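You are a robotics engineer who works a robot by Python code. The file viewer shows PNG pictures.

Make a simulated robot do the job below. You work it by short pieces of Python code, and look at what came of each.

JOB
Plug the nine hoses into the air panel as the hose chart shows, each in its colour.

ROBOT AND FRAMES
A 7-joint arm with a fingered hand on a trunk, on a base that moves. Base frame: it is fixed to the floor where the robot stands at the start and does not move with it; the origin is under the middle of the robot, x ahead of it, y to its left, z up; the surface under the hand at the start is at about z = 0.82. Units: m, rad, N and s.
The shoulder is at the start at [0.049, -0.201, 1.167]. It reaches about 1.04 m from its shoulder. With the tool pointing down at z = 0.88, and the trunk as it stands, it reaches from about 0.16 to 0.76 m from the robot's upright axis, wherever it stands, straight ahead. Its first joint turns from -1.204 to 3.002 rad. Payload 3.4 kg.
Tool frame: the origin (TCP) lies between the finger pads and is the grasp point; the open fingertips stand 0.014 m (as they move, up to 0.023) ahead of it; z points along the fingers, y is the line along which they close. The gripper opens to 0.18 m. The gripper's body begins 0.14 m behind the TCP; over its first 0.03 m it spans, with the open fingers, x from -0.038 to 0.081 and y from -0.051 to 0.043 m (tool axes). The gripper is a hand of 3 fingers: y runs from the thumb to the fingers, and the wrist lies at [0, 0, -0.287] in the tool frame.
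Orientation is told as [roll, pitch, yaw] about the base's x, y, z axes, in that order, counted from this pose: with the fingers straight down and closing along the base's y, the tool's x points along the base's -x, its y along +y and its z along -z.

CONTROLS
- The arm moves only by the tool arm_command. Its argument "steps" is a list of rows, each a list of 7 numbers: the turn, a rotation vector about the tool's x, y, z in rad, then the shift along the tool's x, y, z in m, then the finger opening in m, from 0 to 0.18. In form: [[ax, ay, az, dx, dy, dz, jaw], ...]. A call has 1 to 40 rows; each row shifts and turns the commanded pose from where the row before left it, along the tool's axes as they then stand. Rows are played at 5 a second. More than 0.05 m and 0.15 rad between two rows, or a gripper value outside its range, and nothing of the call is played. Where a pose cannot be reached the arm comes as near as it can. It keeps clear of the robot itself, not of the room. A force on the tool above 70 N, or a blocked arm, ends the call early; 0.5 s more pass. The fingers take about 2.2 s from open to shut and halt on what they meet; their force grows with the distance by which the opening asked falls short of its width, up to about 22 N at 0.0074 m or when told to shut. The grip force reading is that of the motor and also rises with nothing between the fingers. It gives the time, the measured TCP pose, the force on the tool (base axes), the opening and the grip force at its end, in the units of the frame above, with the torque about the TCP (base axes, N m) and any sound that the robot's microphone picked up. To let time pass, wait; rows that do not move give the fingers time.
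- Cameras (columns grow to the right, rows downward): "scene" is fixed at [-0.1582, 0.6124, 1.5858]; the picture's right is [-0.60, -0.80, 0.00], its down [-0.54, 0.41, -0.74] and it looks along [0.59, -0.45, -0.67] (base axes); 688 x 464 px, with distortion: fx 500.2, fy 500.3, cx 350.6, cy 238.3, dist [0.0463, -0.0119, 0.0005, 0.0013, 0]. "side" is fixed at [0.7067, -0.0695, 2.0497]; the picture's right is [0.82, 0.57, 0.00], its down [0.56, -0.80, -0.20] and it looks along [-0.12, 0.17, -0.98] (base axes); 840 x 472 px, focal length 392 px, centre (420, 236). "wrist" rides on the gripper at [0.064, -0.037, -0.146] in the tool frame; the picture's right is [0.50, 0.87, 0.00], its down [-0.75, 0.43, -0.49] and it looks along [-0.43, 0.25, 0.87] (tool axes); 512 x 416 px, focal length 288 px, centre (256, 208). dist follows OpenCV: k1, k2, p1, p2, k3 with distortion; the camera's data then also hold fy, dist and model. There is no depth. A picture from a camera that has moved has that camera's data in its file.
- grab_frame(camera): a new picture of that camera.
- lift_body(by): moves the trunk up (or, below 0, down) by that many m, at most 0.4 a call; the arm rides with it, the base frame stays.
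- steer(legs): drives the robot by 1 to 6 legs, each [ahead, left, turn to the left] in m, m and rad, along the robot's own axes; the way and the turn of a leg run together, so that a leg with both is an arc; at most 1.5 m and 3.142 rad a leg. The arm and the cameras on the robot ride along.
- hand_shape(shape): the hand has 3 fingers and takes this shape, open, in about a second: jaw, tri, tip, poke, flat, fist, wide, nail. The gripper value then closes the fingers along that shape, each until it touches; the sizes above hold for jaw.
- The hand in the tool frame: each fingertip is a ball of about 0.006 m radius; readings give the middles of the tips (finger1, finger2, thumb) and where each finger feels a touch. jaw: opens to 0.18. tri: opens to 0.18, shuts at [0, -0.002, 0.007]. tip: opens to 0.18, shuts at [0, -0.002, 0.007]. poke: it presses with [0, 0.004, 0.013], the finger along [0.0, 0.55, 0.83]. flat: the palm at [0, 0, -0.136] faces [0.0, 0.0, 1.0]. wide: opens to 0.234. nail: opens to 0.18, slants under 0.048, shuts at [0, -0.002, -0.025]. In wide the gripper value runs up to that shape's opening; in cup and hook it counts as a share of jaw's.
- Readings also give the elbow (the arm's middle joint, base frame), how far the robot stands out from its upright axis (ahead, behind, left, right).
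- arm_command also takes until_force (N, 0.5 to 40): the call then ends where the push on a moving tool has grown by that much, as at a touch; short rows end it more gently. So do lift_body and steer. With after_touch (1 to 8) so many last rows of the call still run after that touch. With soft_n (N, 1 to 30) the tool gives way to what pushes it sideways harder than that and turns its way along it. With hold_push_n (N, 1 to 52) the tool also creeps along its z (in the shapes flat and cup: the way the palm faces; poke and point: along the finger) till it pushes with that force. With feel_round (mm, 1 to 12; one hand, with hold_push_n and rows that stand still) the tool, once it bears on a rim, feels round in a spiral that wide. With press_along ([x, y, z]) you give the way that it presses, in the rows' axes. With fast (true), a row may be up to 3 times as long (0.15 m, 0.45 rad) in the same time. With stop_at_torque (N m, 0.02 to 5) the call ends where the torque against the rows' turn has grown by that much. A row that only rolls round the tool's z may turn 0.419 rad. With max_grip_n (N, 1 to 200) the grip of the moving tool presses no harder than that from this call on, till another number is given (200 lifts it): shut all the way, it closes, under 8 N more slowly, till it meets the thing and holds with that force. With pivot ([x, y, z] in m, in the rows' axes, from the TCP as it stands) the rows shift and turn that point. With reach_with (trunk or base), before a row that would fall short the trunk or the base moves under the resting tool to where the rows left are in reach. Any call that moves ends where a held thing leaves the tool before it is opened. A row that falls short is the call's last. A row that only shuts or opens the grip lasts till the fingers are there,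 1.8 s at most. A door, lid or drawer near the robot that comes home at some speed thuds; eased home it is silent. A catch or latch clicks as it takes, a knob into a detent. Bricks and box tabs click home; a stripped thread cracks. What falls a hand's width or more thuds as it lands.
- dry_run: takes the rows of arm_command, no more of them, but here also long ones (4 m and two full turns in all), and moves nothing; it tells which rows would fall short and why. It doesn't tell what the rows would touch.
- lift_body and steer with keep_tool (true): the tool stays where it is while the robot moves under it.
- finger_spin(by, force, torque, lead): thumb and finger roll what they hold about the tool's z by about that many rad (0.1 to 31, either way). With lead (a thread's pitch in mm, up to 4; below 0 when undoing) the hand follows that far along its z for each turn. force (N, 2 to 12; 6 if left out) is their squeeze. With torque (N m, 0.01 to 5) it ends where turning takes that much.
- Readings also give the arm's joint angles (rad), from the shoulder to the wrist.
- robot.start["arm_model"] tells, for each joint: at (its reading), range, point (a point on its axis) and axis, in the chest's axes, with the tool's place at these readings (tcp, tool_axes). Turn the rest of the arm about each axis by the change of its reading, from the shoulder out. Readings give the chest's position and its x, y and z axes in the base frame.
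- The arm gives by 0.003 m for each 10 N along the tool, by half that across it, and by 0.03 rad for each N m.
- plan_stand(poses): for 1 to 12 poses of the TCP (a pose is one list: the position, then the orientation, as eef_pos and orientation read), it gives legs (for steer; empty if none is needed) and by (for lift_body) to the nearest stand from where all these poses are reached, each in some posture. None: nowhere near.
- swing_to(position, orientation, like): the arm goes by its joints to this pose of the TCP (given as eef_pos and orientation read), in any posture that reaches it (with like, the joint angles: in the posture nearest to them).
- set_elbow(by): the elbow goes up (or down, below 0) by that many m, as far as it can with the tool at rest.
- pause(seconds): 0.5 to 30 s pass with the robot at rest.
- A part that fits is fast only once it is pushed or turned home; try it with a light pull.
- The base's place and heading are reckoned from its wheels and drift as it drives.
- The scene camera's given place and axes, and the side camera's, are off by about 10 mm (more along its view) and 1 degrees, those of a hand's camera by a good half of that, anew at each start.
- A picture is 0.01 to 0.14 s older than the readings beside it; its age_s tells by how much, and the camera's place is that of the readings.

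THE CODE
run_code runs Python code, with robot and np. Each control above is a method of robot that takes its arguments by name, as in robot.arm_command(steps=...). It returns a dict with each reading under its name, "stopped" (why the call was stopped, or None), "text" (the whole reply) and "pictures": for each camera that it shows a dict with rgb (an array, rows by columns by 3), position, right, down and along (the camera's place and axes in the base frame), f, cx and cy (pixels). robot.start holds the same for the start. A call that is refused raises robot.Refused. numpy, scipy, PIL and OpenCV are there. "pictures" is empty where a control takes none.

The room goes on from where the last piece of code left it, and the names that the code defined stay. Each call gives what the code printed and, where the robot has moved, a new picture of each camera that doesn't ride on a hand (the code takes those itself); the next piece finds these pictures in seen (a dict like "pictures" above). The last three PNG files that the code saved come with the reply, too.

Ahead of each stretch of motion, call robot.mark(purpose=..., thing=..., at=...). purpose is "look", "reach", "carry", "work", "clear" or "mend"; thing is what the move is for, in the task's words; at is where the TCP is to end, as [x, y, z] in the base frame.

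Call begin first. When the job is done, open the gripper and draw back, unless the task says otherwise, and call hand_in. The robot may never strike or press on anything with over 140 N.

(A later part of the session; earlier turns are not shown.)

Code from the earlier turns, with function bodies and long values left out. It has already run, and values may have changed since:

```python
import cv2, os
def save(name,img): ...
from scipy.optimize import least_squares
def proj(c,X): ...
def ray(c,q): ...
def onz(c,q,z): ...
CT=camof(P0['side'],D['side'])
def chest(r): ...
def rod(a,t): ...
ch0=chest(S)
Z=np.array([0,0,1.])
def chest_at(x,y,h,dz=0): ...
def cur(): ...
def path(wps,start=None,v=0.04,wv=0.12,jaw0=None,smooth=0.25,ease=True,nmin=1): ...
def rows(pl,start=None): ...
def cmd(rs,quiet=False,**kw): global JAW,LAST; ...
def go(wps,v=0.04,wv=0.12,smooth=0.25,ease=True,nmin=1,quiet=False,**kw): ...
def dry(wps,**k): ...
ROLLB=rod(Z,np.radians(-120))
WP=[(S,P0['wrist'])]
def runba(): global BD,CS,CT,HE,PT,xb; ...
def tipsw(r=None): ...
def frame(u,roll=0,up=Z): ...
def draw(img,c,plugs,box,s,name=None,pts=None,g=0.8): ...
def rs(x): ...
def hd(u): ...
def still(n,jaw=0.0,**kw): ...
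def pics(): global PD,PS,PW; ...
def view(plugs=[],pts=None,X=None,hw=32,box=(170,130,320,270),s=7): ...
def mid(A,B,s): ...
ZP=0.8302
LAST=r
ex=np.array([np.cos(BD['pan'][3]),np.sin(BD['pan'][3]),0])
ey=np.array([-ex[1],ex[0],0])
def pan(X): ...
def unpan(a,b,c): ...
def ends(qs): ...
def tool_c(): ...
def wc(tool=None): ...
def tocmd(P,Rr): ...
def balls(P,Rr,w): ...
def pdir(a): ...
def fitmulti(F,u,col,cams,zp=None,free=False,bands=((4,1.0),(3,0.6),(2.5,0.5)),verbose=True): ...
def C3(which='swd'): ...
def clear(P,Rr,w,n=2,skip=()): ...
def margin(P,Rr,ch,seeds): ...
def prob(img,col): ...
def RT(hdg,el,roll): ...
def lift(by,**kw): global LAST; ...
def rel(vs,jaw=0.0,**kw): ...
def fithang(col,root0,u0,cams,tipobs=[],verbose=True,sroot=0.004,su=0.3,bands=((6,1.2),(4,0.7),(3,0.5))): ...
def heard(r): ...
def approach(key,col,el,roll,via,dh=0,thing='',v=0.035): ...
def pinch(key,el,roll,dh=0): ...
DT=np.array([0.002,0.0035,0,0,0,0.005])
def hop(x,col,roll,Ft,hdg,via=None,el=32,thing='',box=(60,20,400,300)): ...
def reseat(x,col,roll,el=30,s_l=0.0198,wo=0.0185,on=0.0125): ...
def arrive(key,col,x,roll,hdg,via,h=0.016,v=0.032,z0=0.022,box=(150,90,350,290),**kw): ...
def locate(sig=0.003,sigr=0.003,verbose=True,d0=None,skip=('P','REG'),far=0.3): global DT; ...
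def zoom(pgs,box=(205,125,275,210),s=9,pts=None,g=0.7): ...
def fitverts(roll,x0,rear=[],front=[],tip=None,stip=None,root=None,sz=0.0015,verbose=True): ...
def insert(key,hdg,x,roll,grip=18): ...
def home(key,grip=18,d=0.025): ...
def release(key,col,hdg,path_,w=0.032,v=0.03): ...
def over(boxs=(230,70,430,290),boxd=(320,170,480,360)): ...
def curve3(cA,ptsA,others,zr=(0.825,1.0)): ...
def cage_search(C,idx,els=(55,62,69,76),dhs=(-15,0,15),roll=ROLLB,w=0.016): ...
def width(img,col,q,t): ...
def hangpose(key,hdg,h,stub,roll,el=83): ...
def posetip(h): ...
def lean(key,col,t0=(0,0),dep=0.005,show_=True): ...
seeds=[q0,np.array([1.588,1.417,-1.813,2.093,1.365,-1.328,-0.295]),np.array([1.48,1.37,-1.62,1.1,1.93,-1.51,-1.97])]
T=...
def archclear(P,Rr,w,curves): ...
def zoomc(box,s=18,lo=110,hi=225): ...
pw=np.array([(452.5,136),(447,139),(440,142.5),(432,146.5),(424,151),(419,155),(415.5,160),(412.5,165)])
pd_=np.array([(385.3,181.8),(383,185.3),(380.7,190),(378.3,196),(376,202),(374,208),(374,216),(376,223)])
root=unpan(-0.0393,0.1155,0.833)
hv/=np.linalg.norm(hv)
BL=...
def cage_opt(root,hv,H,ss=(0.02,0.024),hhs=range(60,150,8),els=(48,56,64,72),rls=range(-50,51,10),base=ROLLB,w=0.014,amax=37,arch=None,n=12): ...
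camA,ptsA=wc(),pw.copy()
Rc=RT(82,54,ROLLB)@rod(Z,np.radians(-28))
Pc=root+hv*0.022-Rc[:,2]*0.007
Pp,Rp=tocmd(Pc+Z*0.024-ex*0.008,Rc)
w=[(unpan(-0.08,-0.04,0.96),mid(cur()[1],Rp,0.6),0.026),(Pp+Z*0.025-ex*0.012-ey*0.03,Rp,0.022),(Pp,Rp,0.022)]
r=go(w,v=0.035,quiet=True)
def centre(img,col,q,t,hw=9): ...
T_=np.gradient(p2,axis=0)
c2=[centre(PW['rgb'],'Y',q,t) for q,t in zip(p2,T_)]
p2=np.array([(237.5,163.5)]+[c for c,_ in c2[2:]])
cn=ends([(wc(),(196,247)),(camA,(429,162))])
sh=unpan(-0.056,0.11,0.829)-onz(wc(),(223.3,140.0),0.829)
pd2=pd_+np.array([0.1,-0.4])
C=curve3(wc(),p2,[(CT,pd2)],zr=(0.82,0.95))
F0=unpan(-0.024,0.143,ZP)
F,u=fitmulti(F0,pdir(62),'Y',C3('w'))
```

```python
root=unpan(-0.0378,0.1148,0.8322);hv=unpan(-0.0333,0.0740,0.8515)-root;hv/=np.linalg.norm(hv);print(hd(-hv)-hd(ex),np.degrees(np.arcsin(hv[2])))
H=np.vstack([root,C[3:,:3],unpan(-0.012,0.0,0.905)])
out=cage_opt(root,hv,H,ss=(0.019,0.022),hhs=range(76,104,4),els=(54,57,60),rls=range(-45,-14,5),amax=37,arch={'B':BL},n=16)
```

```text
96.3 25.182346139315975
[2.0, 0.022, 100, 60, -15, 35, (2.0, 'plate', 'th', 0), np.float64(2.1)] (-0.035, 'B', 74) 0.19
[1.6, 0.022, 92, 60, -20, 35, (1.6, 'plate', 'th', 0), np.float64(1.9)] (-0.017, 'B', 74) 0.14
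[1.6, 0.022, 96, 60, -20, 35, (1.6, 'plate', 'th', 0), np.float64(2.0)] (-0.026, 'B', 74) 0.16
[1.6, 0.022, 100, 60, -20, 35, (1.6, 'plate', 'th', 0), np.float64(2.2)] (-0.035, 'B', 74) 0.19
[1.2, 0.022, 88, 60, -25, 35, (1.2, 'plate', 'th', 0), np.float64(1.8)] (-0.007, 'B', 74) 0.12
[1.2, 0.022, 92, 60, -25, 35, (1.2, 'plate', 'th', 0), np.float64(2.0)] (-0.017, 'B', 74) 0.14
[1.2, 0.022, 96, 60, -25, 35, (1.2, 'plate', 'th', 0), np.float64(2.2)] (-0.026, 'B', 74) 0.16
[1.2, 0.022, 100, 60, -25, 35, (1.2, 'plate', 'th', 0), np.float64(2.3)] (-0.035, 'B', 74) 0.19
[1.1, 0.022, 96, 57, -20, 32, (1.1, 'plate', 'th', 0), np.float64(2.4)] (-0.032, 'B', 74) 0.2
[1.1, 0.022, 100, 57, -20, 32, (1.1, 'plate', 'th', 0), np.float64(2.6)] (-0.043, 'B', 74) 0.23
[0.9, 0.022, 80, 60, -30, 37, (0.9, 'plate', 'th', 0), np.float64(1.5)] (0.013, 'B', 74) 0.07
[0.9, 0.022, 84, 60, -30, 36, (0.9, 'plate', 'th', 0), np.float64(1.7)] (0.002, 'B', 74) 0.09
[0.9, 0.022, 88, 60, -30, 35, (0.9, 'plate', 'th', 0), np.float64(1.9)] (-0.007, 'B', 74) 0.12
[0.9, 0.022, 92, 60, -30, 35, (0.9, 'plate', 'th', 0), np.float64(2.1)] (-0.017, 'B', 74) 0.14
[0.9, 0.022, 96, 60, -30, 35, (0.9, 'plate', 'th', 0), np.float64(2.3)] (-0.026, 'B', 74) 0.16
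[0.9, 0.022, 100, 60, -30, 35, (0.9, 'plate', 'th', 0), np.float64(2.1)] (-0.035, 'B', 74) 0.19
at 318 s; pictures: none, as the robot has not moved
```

```python
Rc=RT(88,57.5,ROLLB)@rod(Z,np.radians(-29));Pc=root+hv*0.0215-Rc[:,2]*0.007+Z*0.0004
print(clear(Pc,Rc,0.013,3));P1,R1=tocmd(Pc,Rc)
w=[(P1+Z*0.008-ex*0.004,R1,0.016),(P1,R1,0.0135)]
r=dry(w,v=0.008);assert 'every row' in r['text']
r=go(w,v=0.008,quiet=True,max_grip_n=8);print(r['contact_force'],r['gripper_width'],(1000*(cur()[0]-P1)).round(1))
r=still(3,0.0,max_grip_n=8,quiet=True);print(r['gripper_width'],r['grasp_force'],r['contact_force'],r['fingertips'],[l for l in r['text'].split('\n') if 'touch' in l])
pics();draw(PW['rgb'],wc(),[],(150,90,350,270),4,'w.png',[root+hv*s for s in (0,0.01,0.02,0.03,0.04)])
```

```text
[(1.0, 'plate', 'th', 0), (4.6, 'valve0', 'f2', 9), (7.5, 'table', 'th', 0)]
6 every row is in reach
fingertips at the last pose, as now bent (base frame): [[0.362, 0.222, 0.849], [0.389, 0.212, 0.84], [0.364, 0.196, 0.833]]
[0.2, -0.9, 2.4] 0.0147 [0.5 0.4 0.3]
0.0 4.8 [-0.1, -0.3, 0.3] [[0.0062, 0.0054, 0.0085], [-0.0077, 0.005, 0.0083], [0.0003, -0.0085, 0.0082]] []
at 322 s; pictures: scene, side, w.png
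```

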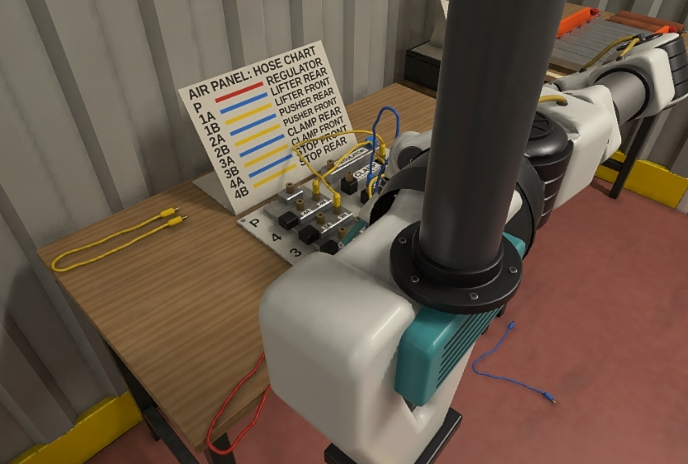

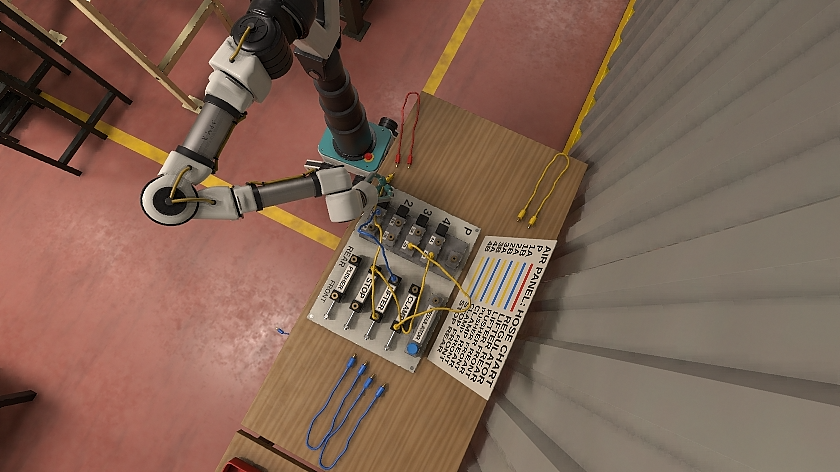

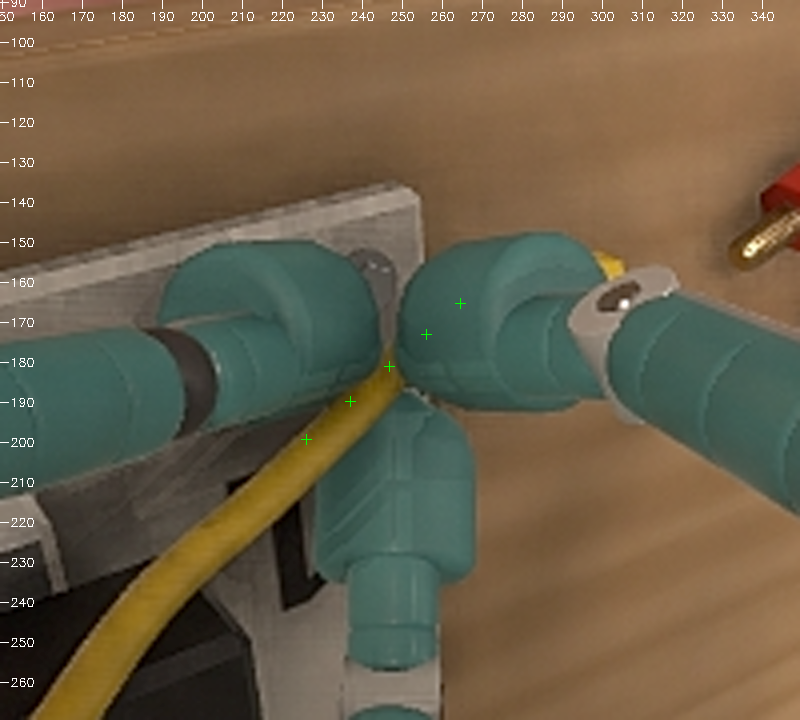

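```python
RL=ROLLB@rod(Z,np.radians(-29))
bx,by,bh=LAST['robot x, y, heading'];dz=chest(LAST)[0][2]-ch0[0][2];print(dz,LAST['trunk travel left (down, up)'])
seeds=[np.array(LAST['joint angles'])]+seeds[:3]
T2={('1B',hh,el):hangpose('1B',hh,0.01,0.018,RL,el) for hh in (70,90,110) for el in (84,92)}
T2.update({k:T[k] for k in ('Rb','Redge','REG','P')})
for back,up_ in ((0,0),(0,0.11),(0.05,0),(0.05,0.11)):
    p=np.array([bx,by,0])-ex*back;c_=chest_at(p[0],p[1],bh,dz+up_)
    print(back,up_,{k:margin(*v,c_,seeds)[0] for k,v in T2.items()})
for k,v in T2.items():
    if k[0]=='1B': print(k,archclear(*v,0.0,{'B':BL}),[round(hd(v[1]@np.array([np.cos(a),np.sin(a),0]))-hd(ex)) for a in np.radians([30,150,270])])
```

```text
0.11630000000000007 [-0.397, 0.146]
0 0 {('1B', 70, 84): 0.06, ('1B', 70, 92): 0.02, ('1B', 90, 84): 0.09, ('1B', 90, 92): 0.01, ('1B', 110, 84): 0.12, ('1B', 110, 92): 0.01, 'Rb': 0.19, 'Redge': 0.13, 'REG': 0.68, 'P': 0.61}
0 0.11 {('1B', 70, 84): 0.14, ('1B', 70, 92): 0.11, ('1B', 90, 84): 0.17, ('1B', 90, 92): 0.1, ('1B', 110, 84): 0.2, ('1B', 110, 92): 0.1, 'Rb': 0.17, 'Redge': 0.17, 'REG': 0.76, 'P': 0.76}
0.05 0 {('1B', 70, 84): 0.18, ('1B', 70, 92): 0.15, ('1B', 90, 84): 0.21, ('1B', 90, 92): 0.14, ('1B', 110, 84): 0.24, ('1B', 110, 92): 0.14, 'Rb': 0.2, 'Redge': 0.16, 'REG': 0.53, 'P': 0.61}
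0.05 0.11 {('1B', 70, 84): 0.26, ('1B', 70, 92): 0.23, ('1B', 90, 84): 0.29, ('1B', 90, 92): 0.22, ('1B', 110, 84): 0.32, ('1B', 110, 92): 0.22, 'Rb': 0.21, 'Redge': 0.16, 'REG': -1, 'P': 0.74}
('1B', 70, 84) (-0.019, 'B', 72) [99, -21, -141]
('1B', 70, 92) (-0.018, 'B', 72) [99, -21, -141]
('1B', 90, 84) (-0.027, 'B', 72) [119, -1, -121]
('1B', 90, 92) (-0.017, 'B', 72) [119, -1, -121]
('1B', 110, 84) (-0.034, 'B', 72) [139, 19, -101]
('1B', 110, 92) (-0.017, 'B', 72) [139, 19, -101]
at 322 s; pictures: none, as the robot has not moved
```

```python
Ph,Rh=hangpose('1B',76,0.016,0.02,RL,86)
robot.mark(purpose='carry',thing='yellow hose plug to socket 1B',at=[float(v) for v in Ph])
r=lift(0.11);print(r['fingertips'],r['contact_force'])
a0,A0=cur();print(pan(a0),pan(Ph))
w=[(unpan(-0.05,0.04,0.975),mid(A0,Rh,0.25),0),(unpan(-0.045,-0.04,0.985),mid(A0,Rh,0.65),0),(Ph+Z*0.008-ex*0.015,Rh,0),(Ph,Rh,0)]
r=dry(w,v=0.025,wv=0.08);assert 'every row' in r['text']
r=go(w,v=0.025,wv=0.08,quiet=True);print(r['stopped'],r['contact_force'],r['fingertips'],r['grasp_force'],heard(r))
pics();locate(sig=0.004,sigr=0.005)
a,A=tool_c();root0=a+A@np.array([0.005,0.005,0.025])
pg=fithang('Y',root0,-Z,C3('w'));print('off',(1000*(pan(pg[0]+pg[1]*0.015)-pan(PT['1B']))).round(1))
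view([pg],pts=[PT['1B']],X=PT['1B']+Z*0.04,hw=30,box=(170,100,330,260),s=5)
```

```text
lift [0.3713, 0.2055, 0.9561] [0.503, 0.278, -0.361] [0.0204, 0.4112, 1.3988] None 0.0 8.0
[[0.0066, 0.0041, 0.0075], [-0.0048, 0.0052, 0.0076], [-0.0005, -0.0066, 0.0076]] [-0.4, 0.0, -0.2]
[-0.0404  0.0869  0.9561] [-0.0039 -0.0603  0.9727]
11 every row is in reach
fingertips at the last pose, as now bent (base frame): [[0.428, 0.073, 0.967], [0.438, 0.068, 0.966], [0.426, 0.061, 0.966]]
None [0.4, 0.4, -0.8] [[0.0053, 0.004, 0.0079], [-0.0048, 0.0052, 0.0076], [-0.0005, -0.0066, 0.0076]] 8.0 []
DT [ 2.5  1.3  0.  -0.1 -0.   4.1] {'PR': 0.0}
root(tool) [-1.3  6.5 46.5] tilt 1.3 toward -3 tip [ 0.008  -0.0518  0.882 ] [('w', 278, 0.29)]
off [ 8.  -1.7 -2.5]
at 327 s; pictures: scene, side, a.png, b.png
```

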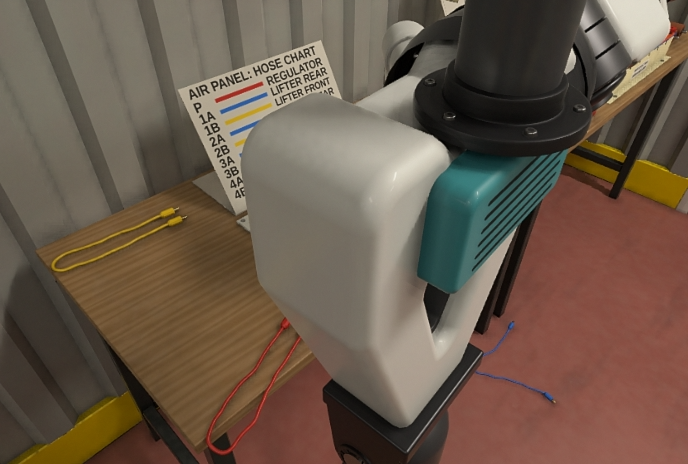

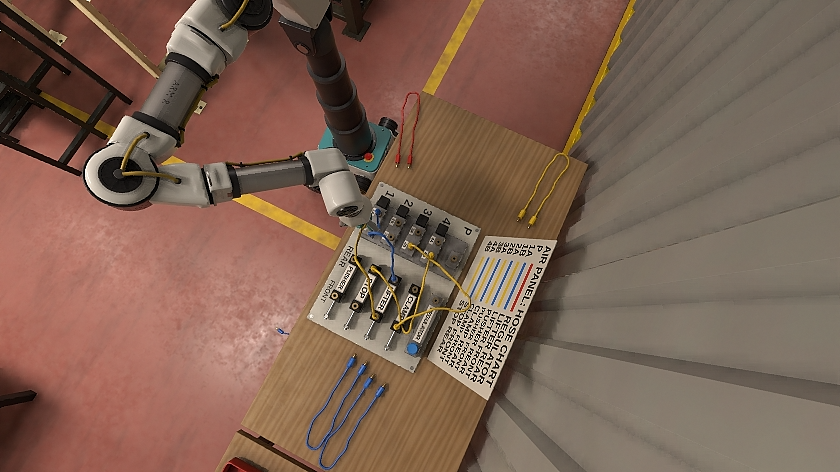

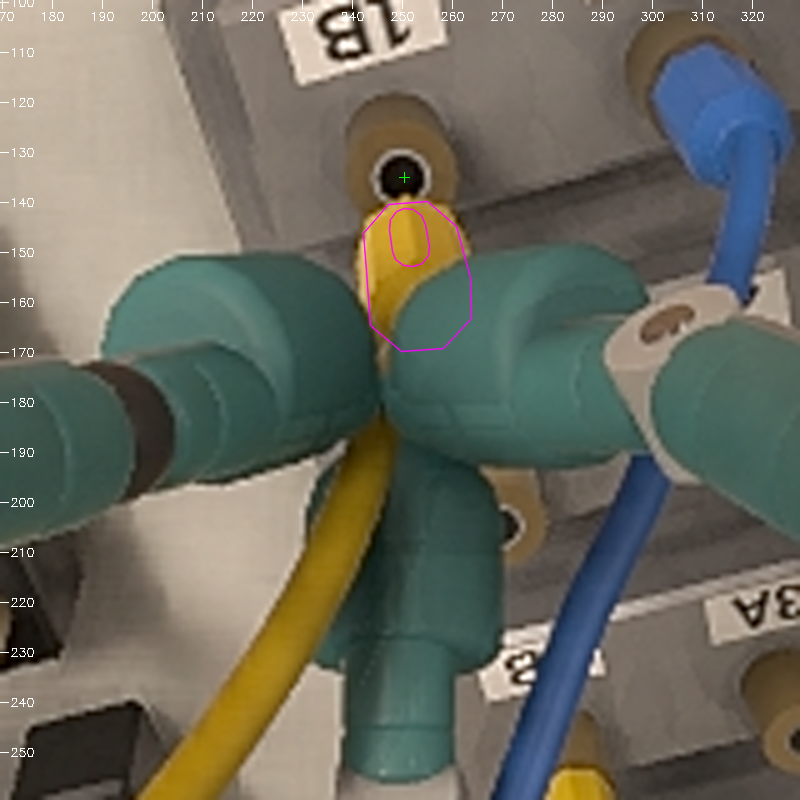

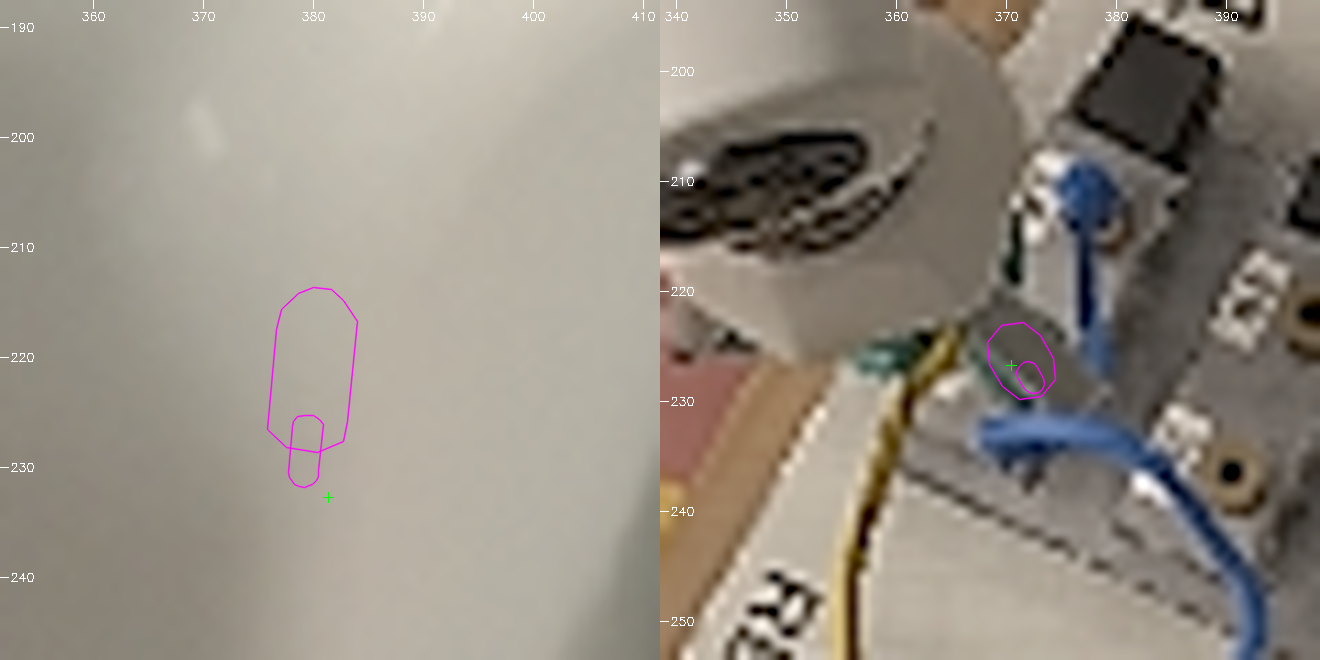

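```python
zoomc((232,124,272,178),s=18,lo=90,hi=235)
print(type(WP),len(WP),type(WP[-1]))
print(pan(tool_c()[0]),LAST['fingertips'])
# where verticals vanish in the wrist picture
c=wc();print(proj(c,c['t']-Z*10))
```

```text
<class 'list'> 95 <class 'tuple'>
[ 0.0008 -0.0582  0.974 ] [[0.0053, 0.004, 0.0079], [-0.0048, 0.0052, 0.0076], [-0.0005, -0.0066, 0.0076]]
[233.0702  41.9105]
at 327 s; pictures: b.png
```

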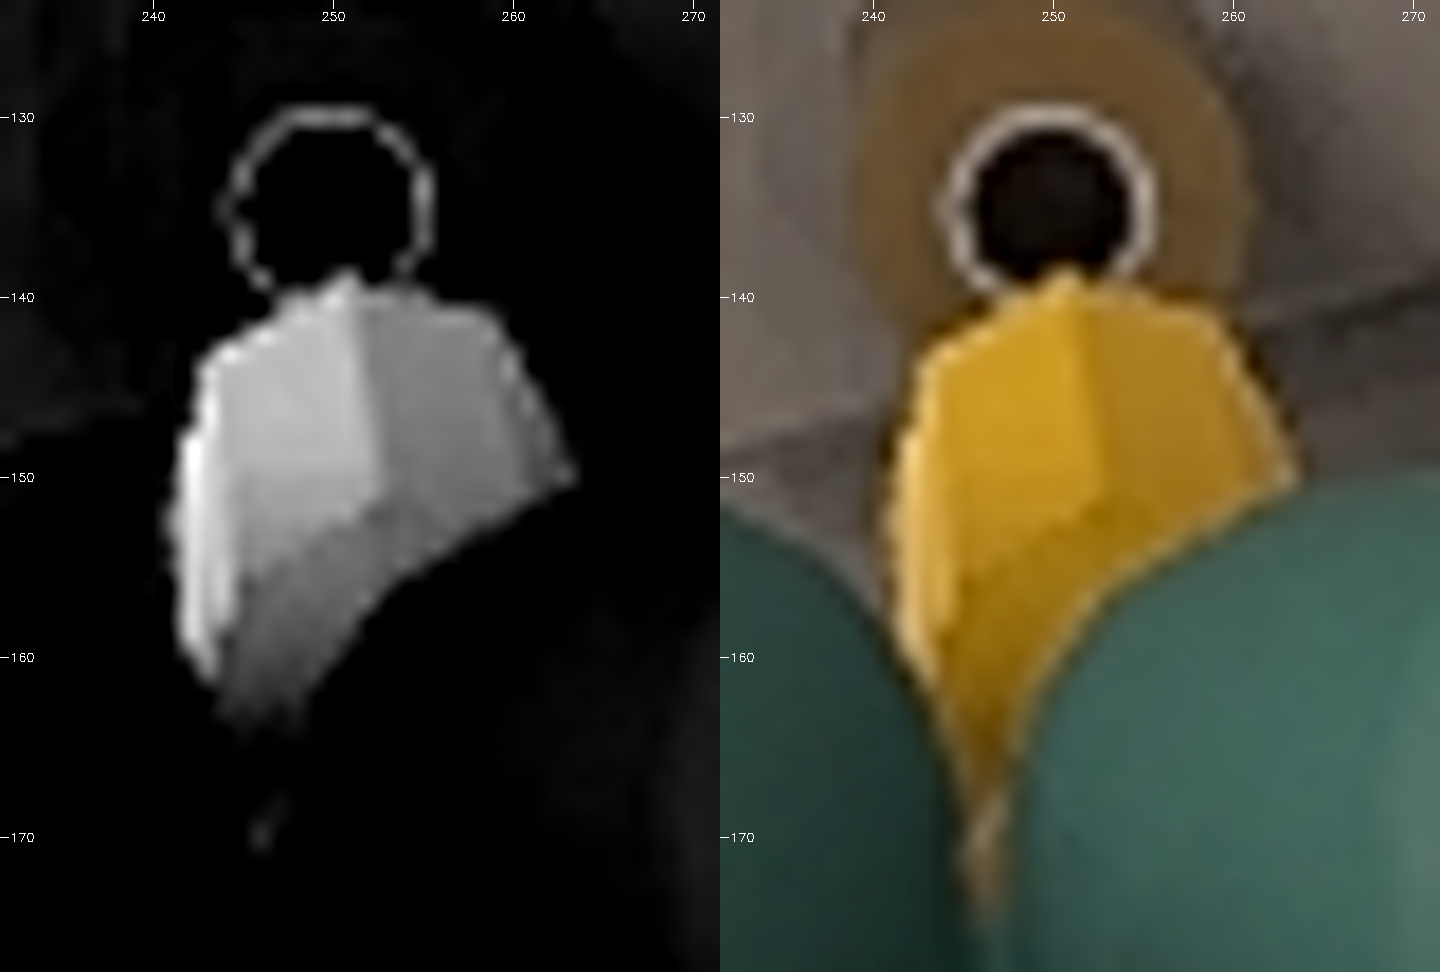

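```python
def fitupright(front,rear,rz,su=0.03):
    """hanging plug from marked corners; rz: assumed tool z of its root"""
    c=wc();a,A=tool_c();an=np.radians(22.5+45*np.arange(8));upv=np.array([1.,0,0]);best_=None
    def mk(y):
        u=np.array([y[3],y[4],-1]);u/=np.linalg.norm(u);return a+A@y[:3]+u*0.031,u
    def f(y):
        F,u=mk(y);_,e1,e2=frame(u,y[5],upv);rg=0.0078*(np.outer(np.cos(an),e1)+np.outer(np.sin(an),e2));o=[]
        for Q,L in ((proj(c,F+rg),front),(proj(c,F-u*0.025+rg),rear)):
            o+=[(Q[np.linalg.norm(Q-q,axis=1).argmin()]-q)/0.4 for q in L]
        return np.concatenate(o+[[(y[2]-rz)/0.0003,y[3]/su,y[4]/su]])
    X0=c['t']+ray(c,np.mean(front,0)+[0,9])*0.21;y00=A.T@(X0+Z*0.031-a)
    for sp in (-0.26,0,0.26):
        s=least_squares(f,np.r_[y00,0,0,sp],x_scale=[.001,.001,.001,.03,.03,.1],loss='soft_l1')
        if best_ is None or s.cost<best_.cost: best_=s
    F,u=mk(best_.x);print('root(tool)',(best_.x[:3]*1000).round(1),'tilt',np.degrees(best_.x[3:5]).round(1),'cost',round(best_.cost,2),'tip px',proj(c,F+u*0.015).round(1))
    return (F,u,best_.x[5],upv)
fr=[(242.8,143.5),(250.9,138.9),(259.2,141.1),(240.6,151.5)];re=[(252.8,151.4),(244.4,156.2)]
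for rz in (0.017,0.025,0.033): pg=fitupright(fr,re,rz);print('   off',(1000*(pan(pg[0]+pg[1]*0.015)-pan(PT['1B']))).round(1))
bore=onz(wc(),(250.0,134.9),0.8845);print('bore vs model',(bore-PT['1B'])*1000)
pg=fitupright(fr,re,0.025);tp=pg[0]+pg[1]*0.015;rv=tp-wc()['t'];rv/=-rv[2];print(rv)
a0,A0=cur();P1=a0+(bore-tp)-rv*0.009
robot.mark(purpose='work',thing='push the plug into socket 1B',at=[float(v) for v in a0+(bore-tp)-Z*0.015])
pl=path([(P1,A0,0)],v=0.005,ease=False,nmin=2)+[(P1+rv*d,A0,0) for d in np.arange(0.003,0.0241,0.003)]
r=cmd(rows(pl),until_force=2.2,quiet=True);d=P1[2]-cur()[0][2];print('went',d*1000,r['contact_force'],r['stopped'],r['fingertips'])
pics();zoomc((232,124,272,178),s=18,lo=90,hi=235);print(proj(wc(),bore))
```

```text
root(tool) [ 6.3  2.8 17. ] tilt [-0.3 -0.1] cost 0.55 tip px [250.8 143.3]
   off [-1.7 -0.6 27. ]
root(tool) [ 3.8  4.1 25. ] tilt [-0.8 -0.1] cost 2.29 tip px [250.7 143.1]
   off [ 0.7 -0.9 19. ]
root(tool) [ 1.4  5.5 33. ] tilt [-1.4 -0.1] cost 5.81 tip px [250.6 142.9]
   off [ 3.  -1.2 11. ]
bore vs model [-0.0463 -0.2527  0.027 ]
root(tool) [ 3.8  4.1 25. ] tilt [-0.8 -0.1] cost 2.29 tip px [250.7 143.1]
[ 0.3151  0.0152 -1.    ]
went 12.40912774992542 [-0.5, 0.7, 1.1] stopped in row 9: the force on the tool changed by as much as was asked; the commanded pose now lies on the row's line, as far along as the tool got [[0.0053, 0.004, 0.0079], [-0.0048, 0.0052, 0.0076], [-0.0005, -0.0066, 0.0076]]
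[252.7891 142.5499]
at 330 s; pictures: scene, side, b.png
```

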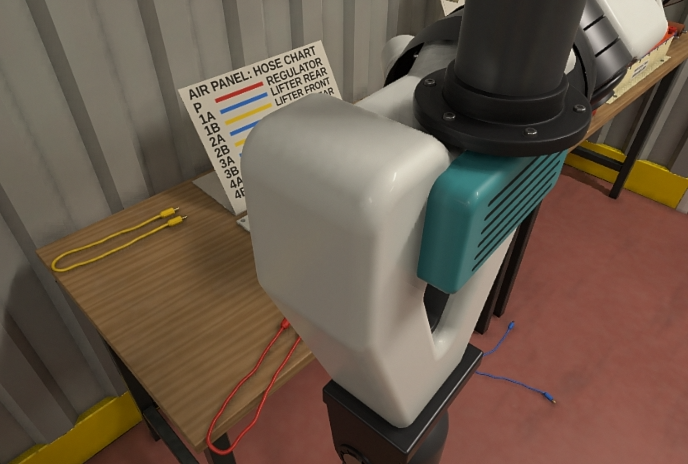

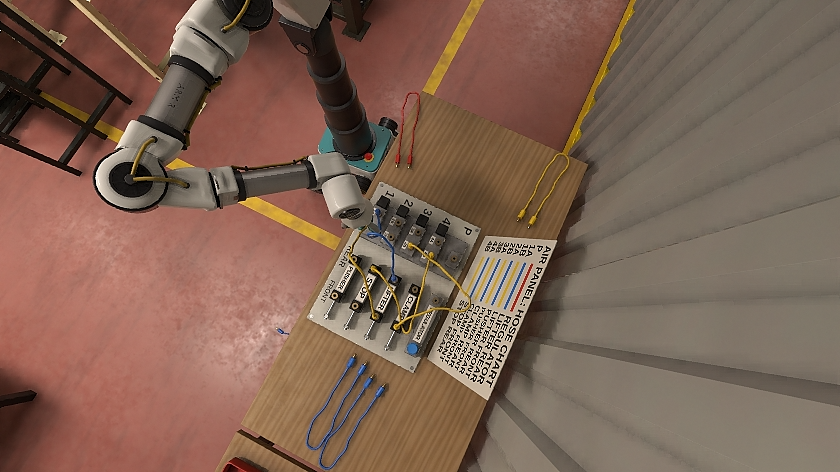

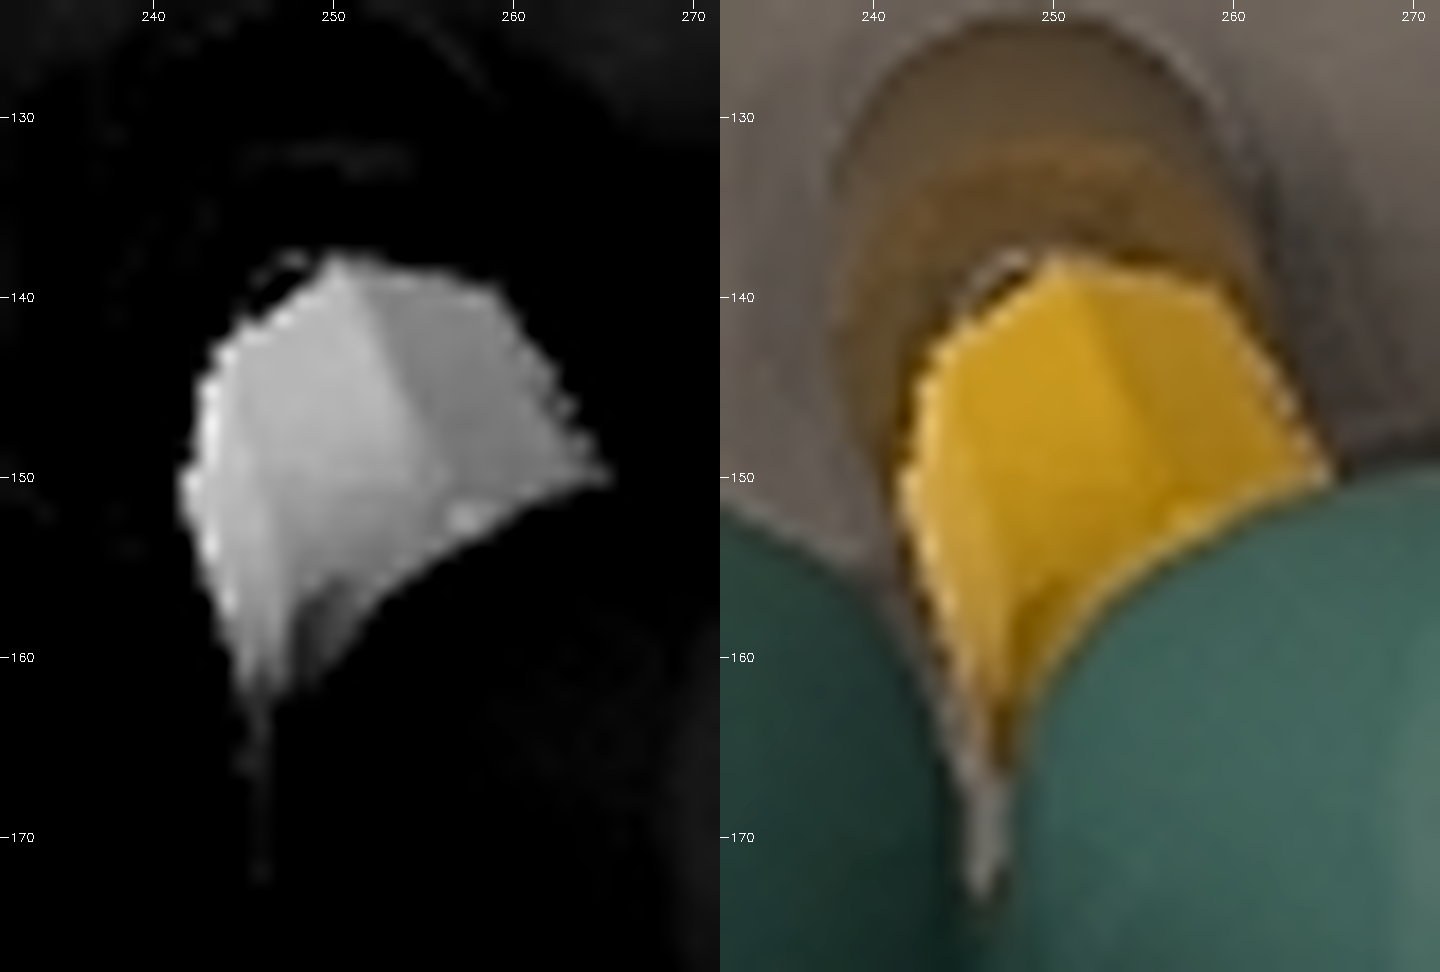

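```python
def oncone(key,q_bore,w=0.007,dep=0.0035,extra=0.007,Rn=None):
    a,A=tool_c();bore=onz(wc(),q_bore,0.8845) if q_bore is not None else PT[key];cc=np.array([0,0.0005,0.0075])
    Rn=A if Rn is None else Rn
    tgt=bore+Z*(0.046-dep+0.0024);print('cage off',(1000*(pan(a+A@cc)-pan(tgt))).round(1))
    P1,R1=tocmd(tgt-Rn@cc,Rn);a0,A0=cur();h=a0[2]-P1[2]
    still(1,w,quiet=True)
    pl=[(a0+(P1+Z*h*0.75-a0)*0.5,mid(A0,R1,0.5),w),(P1+Z*h*0.7,R1,w)]+[(P1+Z*d,R1,w) for d in np.linspace(h*0.7,-extra,6)[1:]]
    r=cmd(rows(pl),until_force=3.5,quiet=True);print('left mm',(cur()[0][2]-P1[2])*1000,r['contact_force'],bool(r['stopped']),r['fingertips'],[l for l in r['text'].split('\n') if 'touch' in l],heard(r))
    pics()
oncone('1B',(250.0,142.8),Rn=RT(76,89,RL))
draw(PW['rgb'],wc(),[],(205,120,295,215),9,'a.png',[PT['1B']])
```

```text
cage off [ 1.7 -6.  14.8]
left mm -6.147194567798775 [0.7, 0.4, 1.5] False [[0.0086, 0.0056, 0.0067], [-0.0075, 0.0057, 0.0069], [0.0, -0.0101, 0.0063]] [] []
at 333 s; pictures: scene, side, a.png
```

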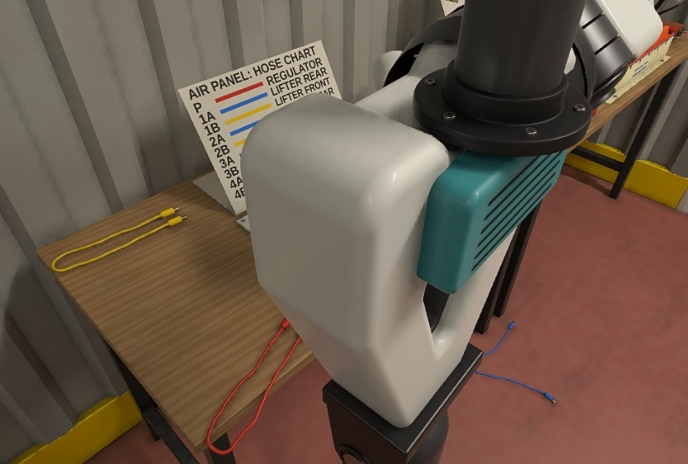

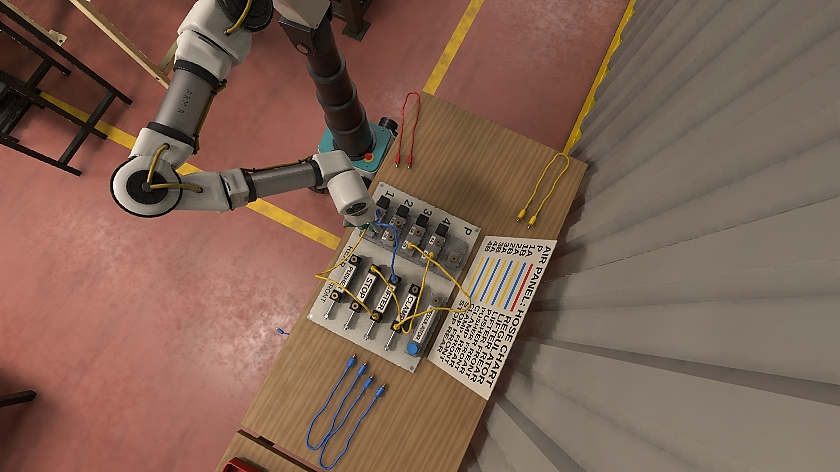

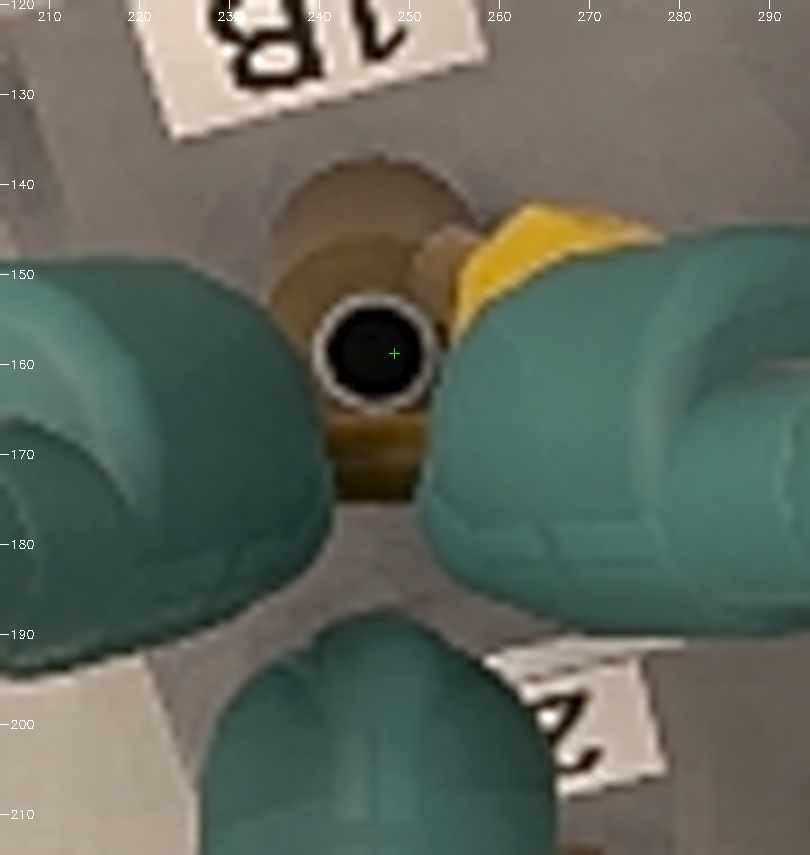

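```python
draw(PW['rgb'],wc(),[],(100,40,420,300),3,'a.png',[PT['1B'],PT['1A']])
draw(PD['rgb'],CT,[],(300,190,420,330),7,'b.png')
print(LAST['text']);print(pan(tipsw()+DT[:3]))
```

```text
clock: 332.8
eef_pos: [0.427, 0.0728, 0.9307]
orientation: [0.02, 0.009, -0.64]
contact_force: [0.7, 0.4, 1.5]
wrist_torque: [0.03, 0.04, 0.03]
gripper_width: 0.0083
grasp_force: 0.0
shape: tip
fingertips: [[0.0086, 0.0056, 0.0067], [-0.0075, 0.0057, 0.0069], [0.0, -0.0101, 0.0063]]
joint angles: [0.668, 1.606, -1.306, 2.307, 1.133, -1.077, 0.105]
elbow: [0.1838, -0.1448, 1.3978]
joints allow a turn about the tool's z of: [2.793, -2.967]
trunk travel left (down, up): [-0.511, 0.031]
robot x, y, heading: [0.0146, 0.4204, 0.226]
stands out: [0.386, 0.275, 0.255, 0.667]
chest position: [0.0206, 0.4118, 1.4051]
chest axes: [[0.9752, 0.2215, -0.0019], [-0.2215, 0.9751, 0.0059], [0.0031, -0.0053, 1.0]]
[[-0.0041 -0.0414  0.9242]
 [ 0.0073 -0.0528  0.9239]
 [-0.0092 -0.0586  0.9242]]
at 333 s; pictures: a.png, b.png
```

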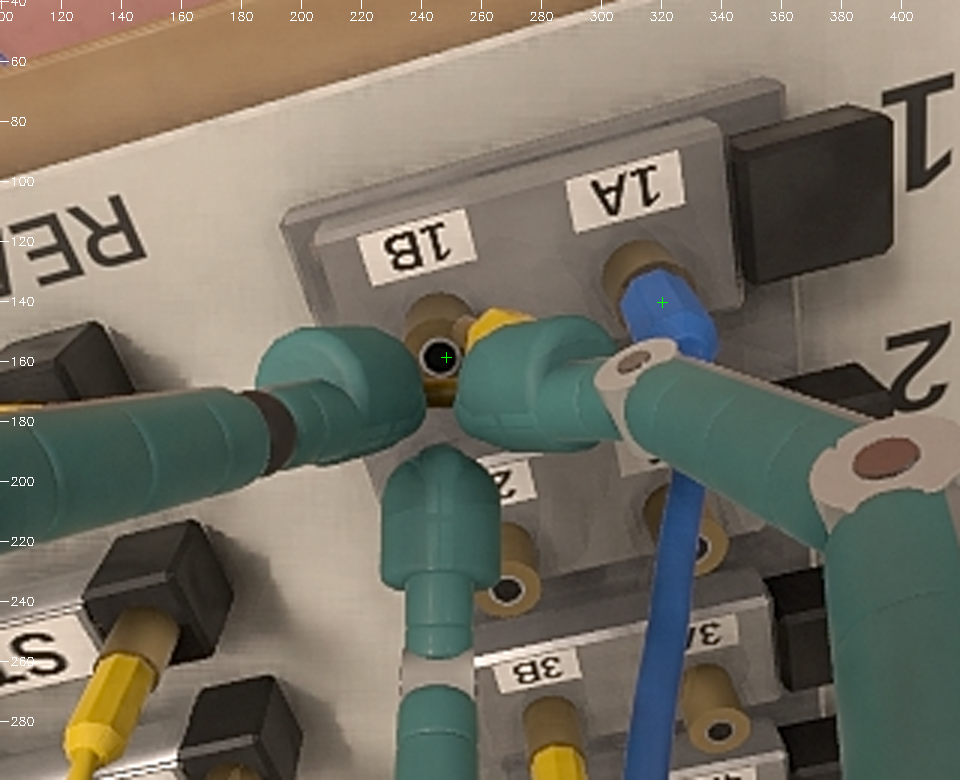

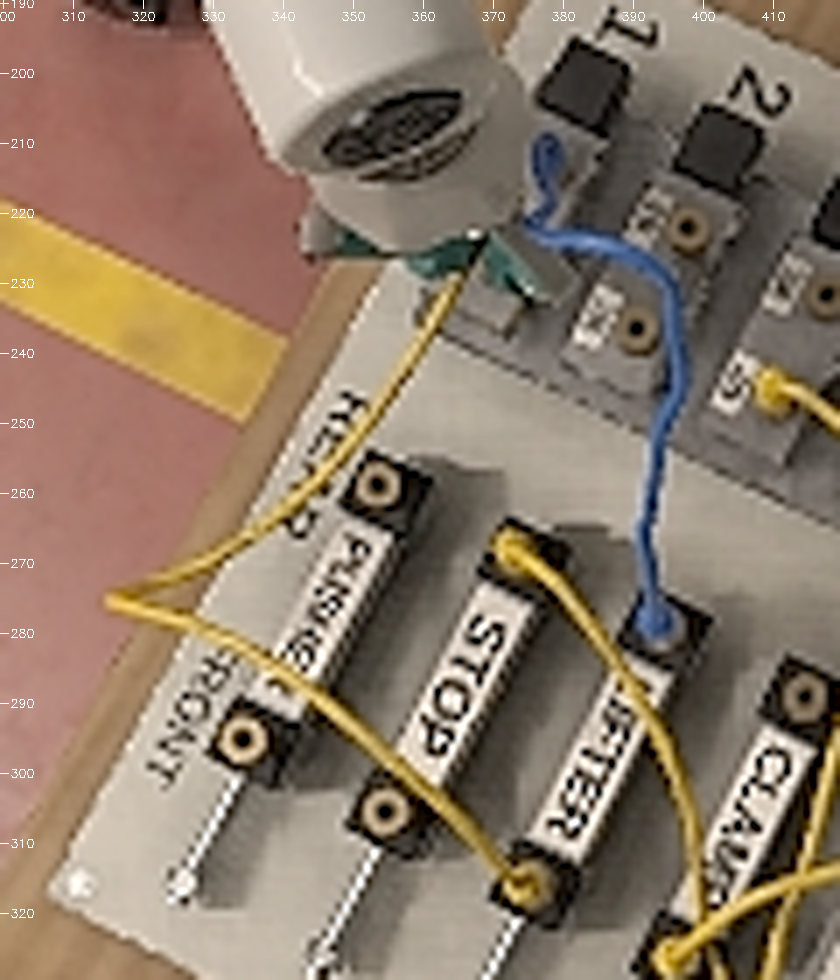

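```python
a0,A0=cur()
robot.mark(purpose='mend',thing='yellow plug that tipped out of socket 1B',at=[float(v) for v in a0+Z*0.025])
r=go([(a0+Z*0.008,A0,0.012),(a0+Z*0.025,A0,0.03)],v=0.008,quiet=True);print(r['contact_force'],heard(r))
pics();locate()
draw(PW['rgb'],wc(),[],(100,20,440,300),3,'a.png',[PT['1B'],PT['1A']])
draw(PD['rgb'],CT,[],(300,170,420,330),6,'b.png')
```

```text
[0.4, 0.0, -0.6] []
DT [ 2.6  3.2  0.3  0.1 -0.2  5.6] {'1B': 0.1, '3A': 0.2}
at 335 s; pictures: scene, side, a.png, b.png
```

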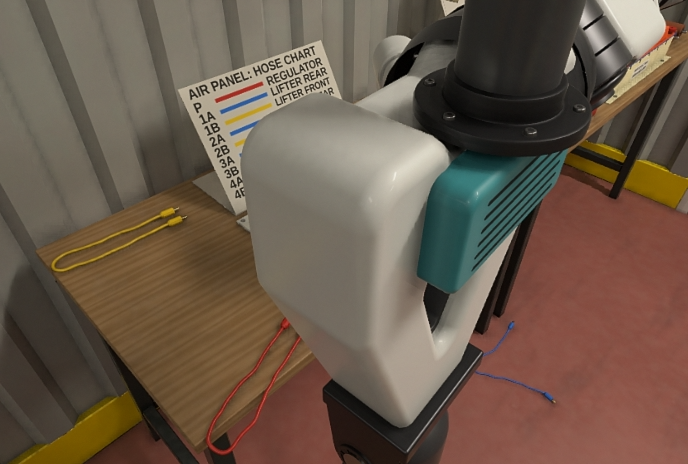

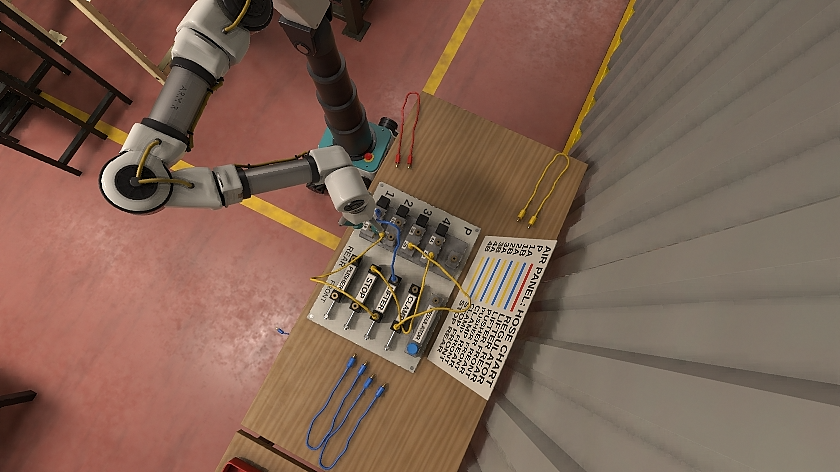

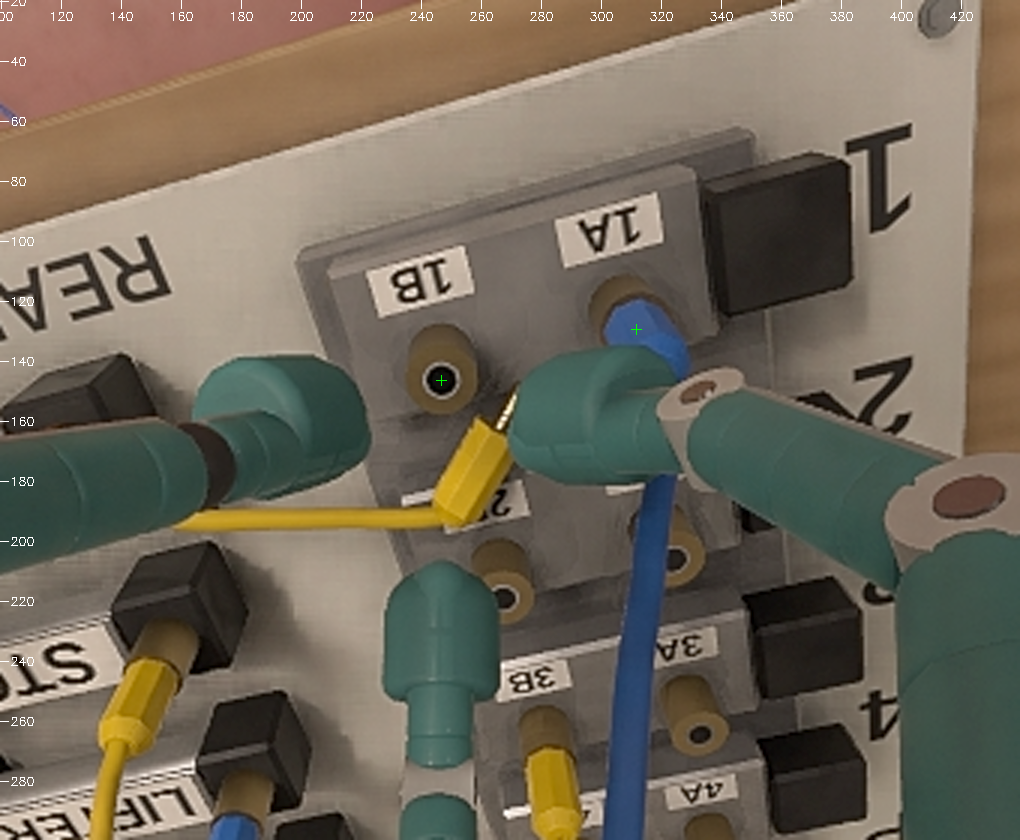

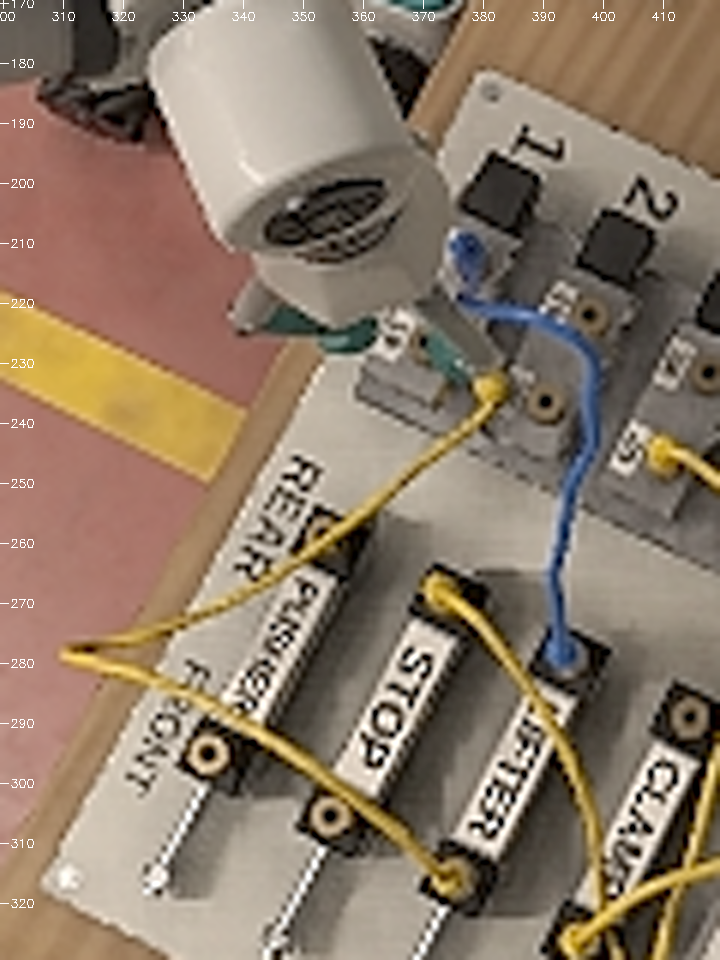

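```python
rt=ends([(wc(),(249.5,191.5)),(CT,(381.8,235))]);print(pan(rt[0]),rt[1])
tp=onz(wc(),(271,151),0.848);print(pan(tp),np.linalg.norm(tp-rt[0]))
u=tp-rt[0];u/=np.linalg.norm(u)
pg=fithang('Y',rt[0],u,C3('wd'),su=0.3,sroot=0.005);F,u=pg[:2];print(pan(F-u*0.031),pan(F))
pw=np.array([(245,192),(230,192.3),(210,192.6),(190,192.8),(170,192.8)]);pd_=np.array([(381.5,236),(374,241.5),(366,248.5),(358,255.5),(349,262),(338,268.5),(325,274.5),(311,278.5)])
C=curve3(wc(),pw,[(CT,pd_)],zr=(0.85,0.98));print(np.c_[pan(C[:,:3]),C[:,3]].round(4))
save('a.png',np.hstack([draw(PW['rgb'],wc(),[pg],(215,130,305,215),9,None,[PT['1B'],PT['2B']]),draw(PD['rgb'],CT,[pg],(360,210,405,261),15,None)]))
```

```text
[ 0.0414 -0.0578  0.878 ] [np.float64(0.0010702659657557206), np.float64(0.0010702659657556722)]
[ 0.0214 -0.0332  0.848 ] 0.04361419186363532
root(tool) [-40.6  23.7  83.3] tilt 47.4 toward 125 tip [ 0.0255 -0.033   0.8411] [('w', 473, 0.28), ('d', 60, 0.39)]
[ 0.0451 -0.0606  0.8722] [ 0.0319 -0.042   0.8513]
[[ 0.0409 -0.0627  0.877   0.0445]
 [ 0.0359 -0.0744  0.881   0.0627]
 [ 0.0297 -0.0894  0.8855  0.0547]
 [ 0.0245 -0.1044  0.888   0.0562]
 [ 0.0193 -0.1188  0.8905  0.0626]]
at 335 s; pictures: a.png
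```

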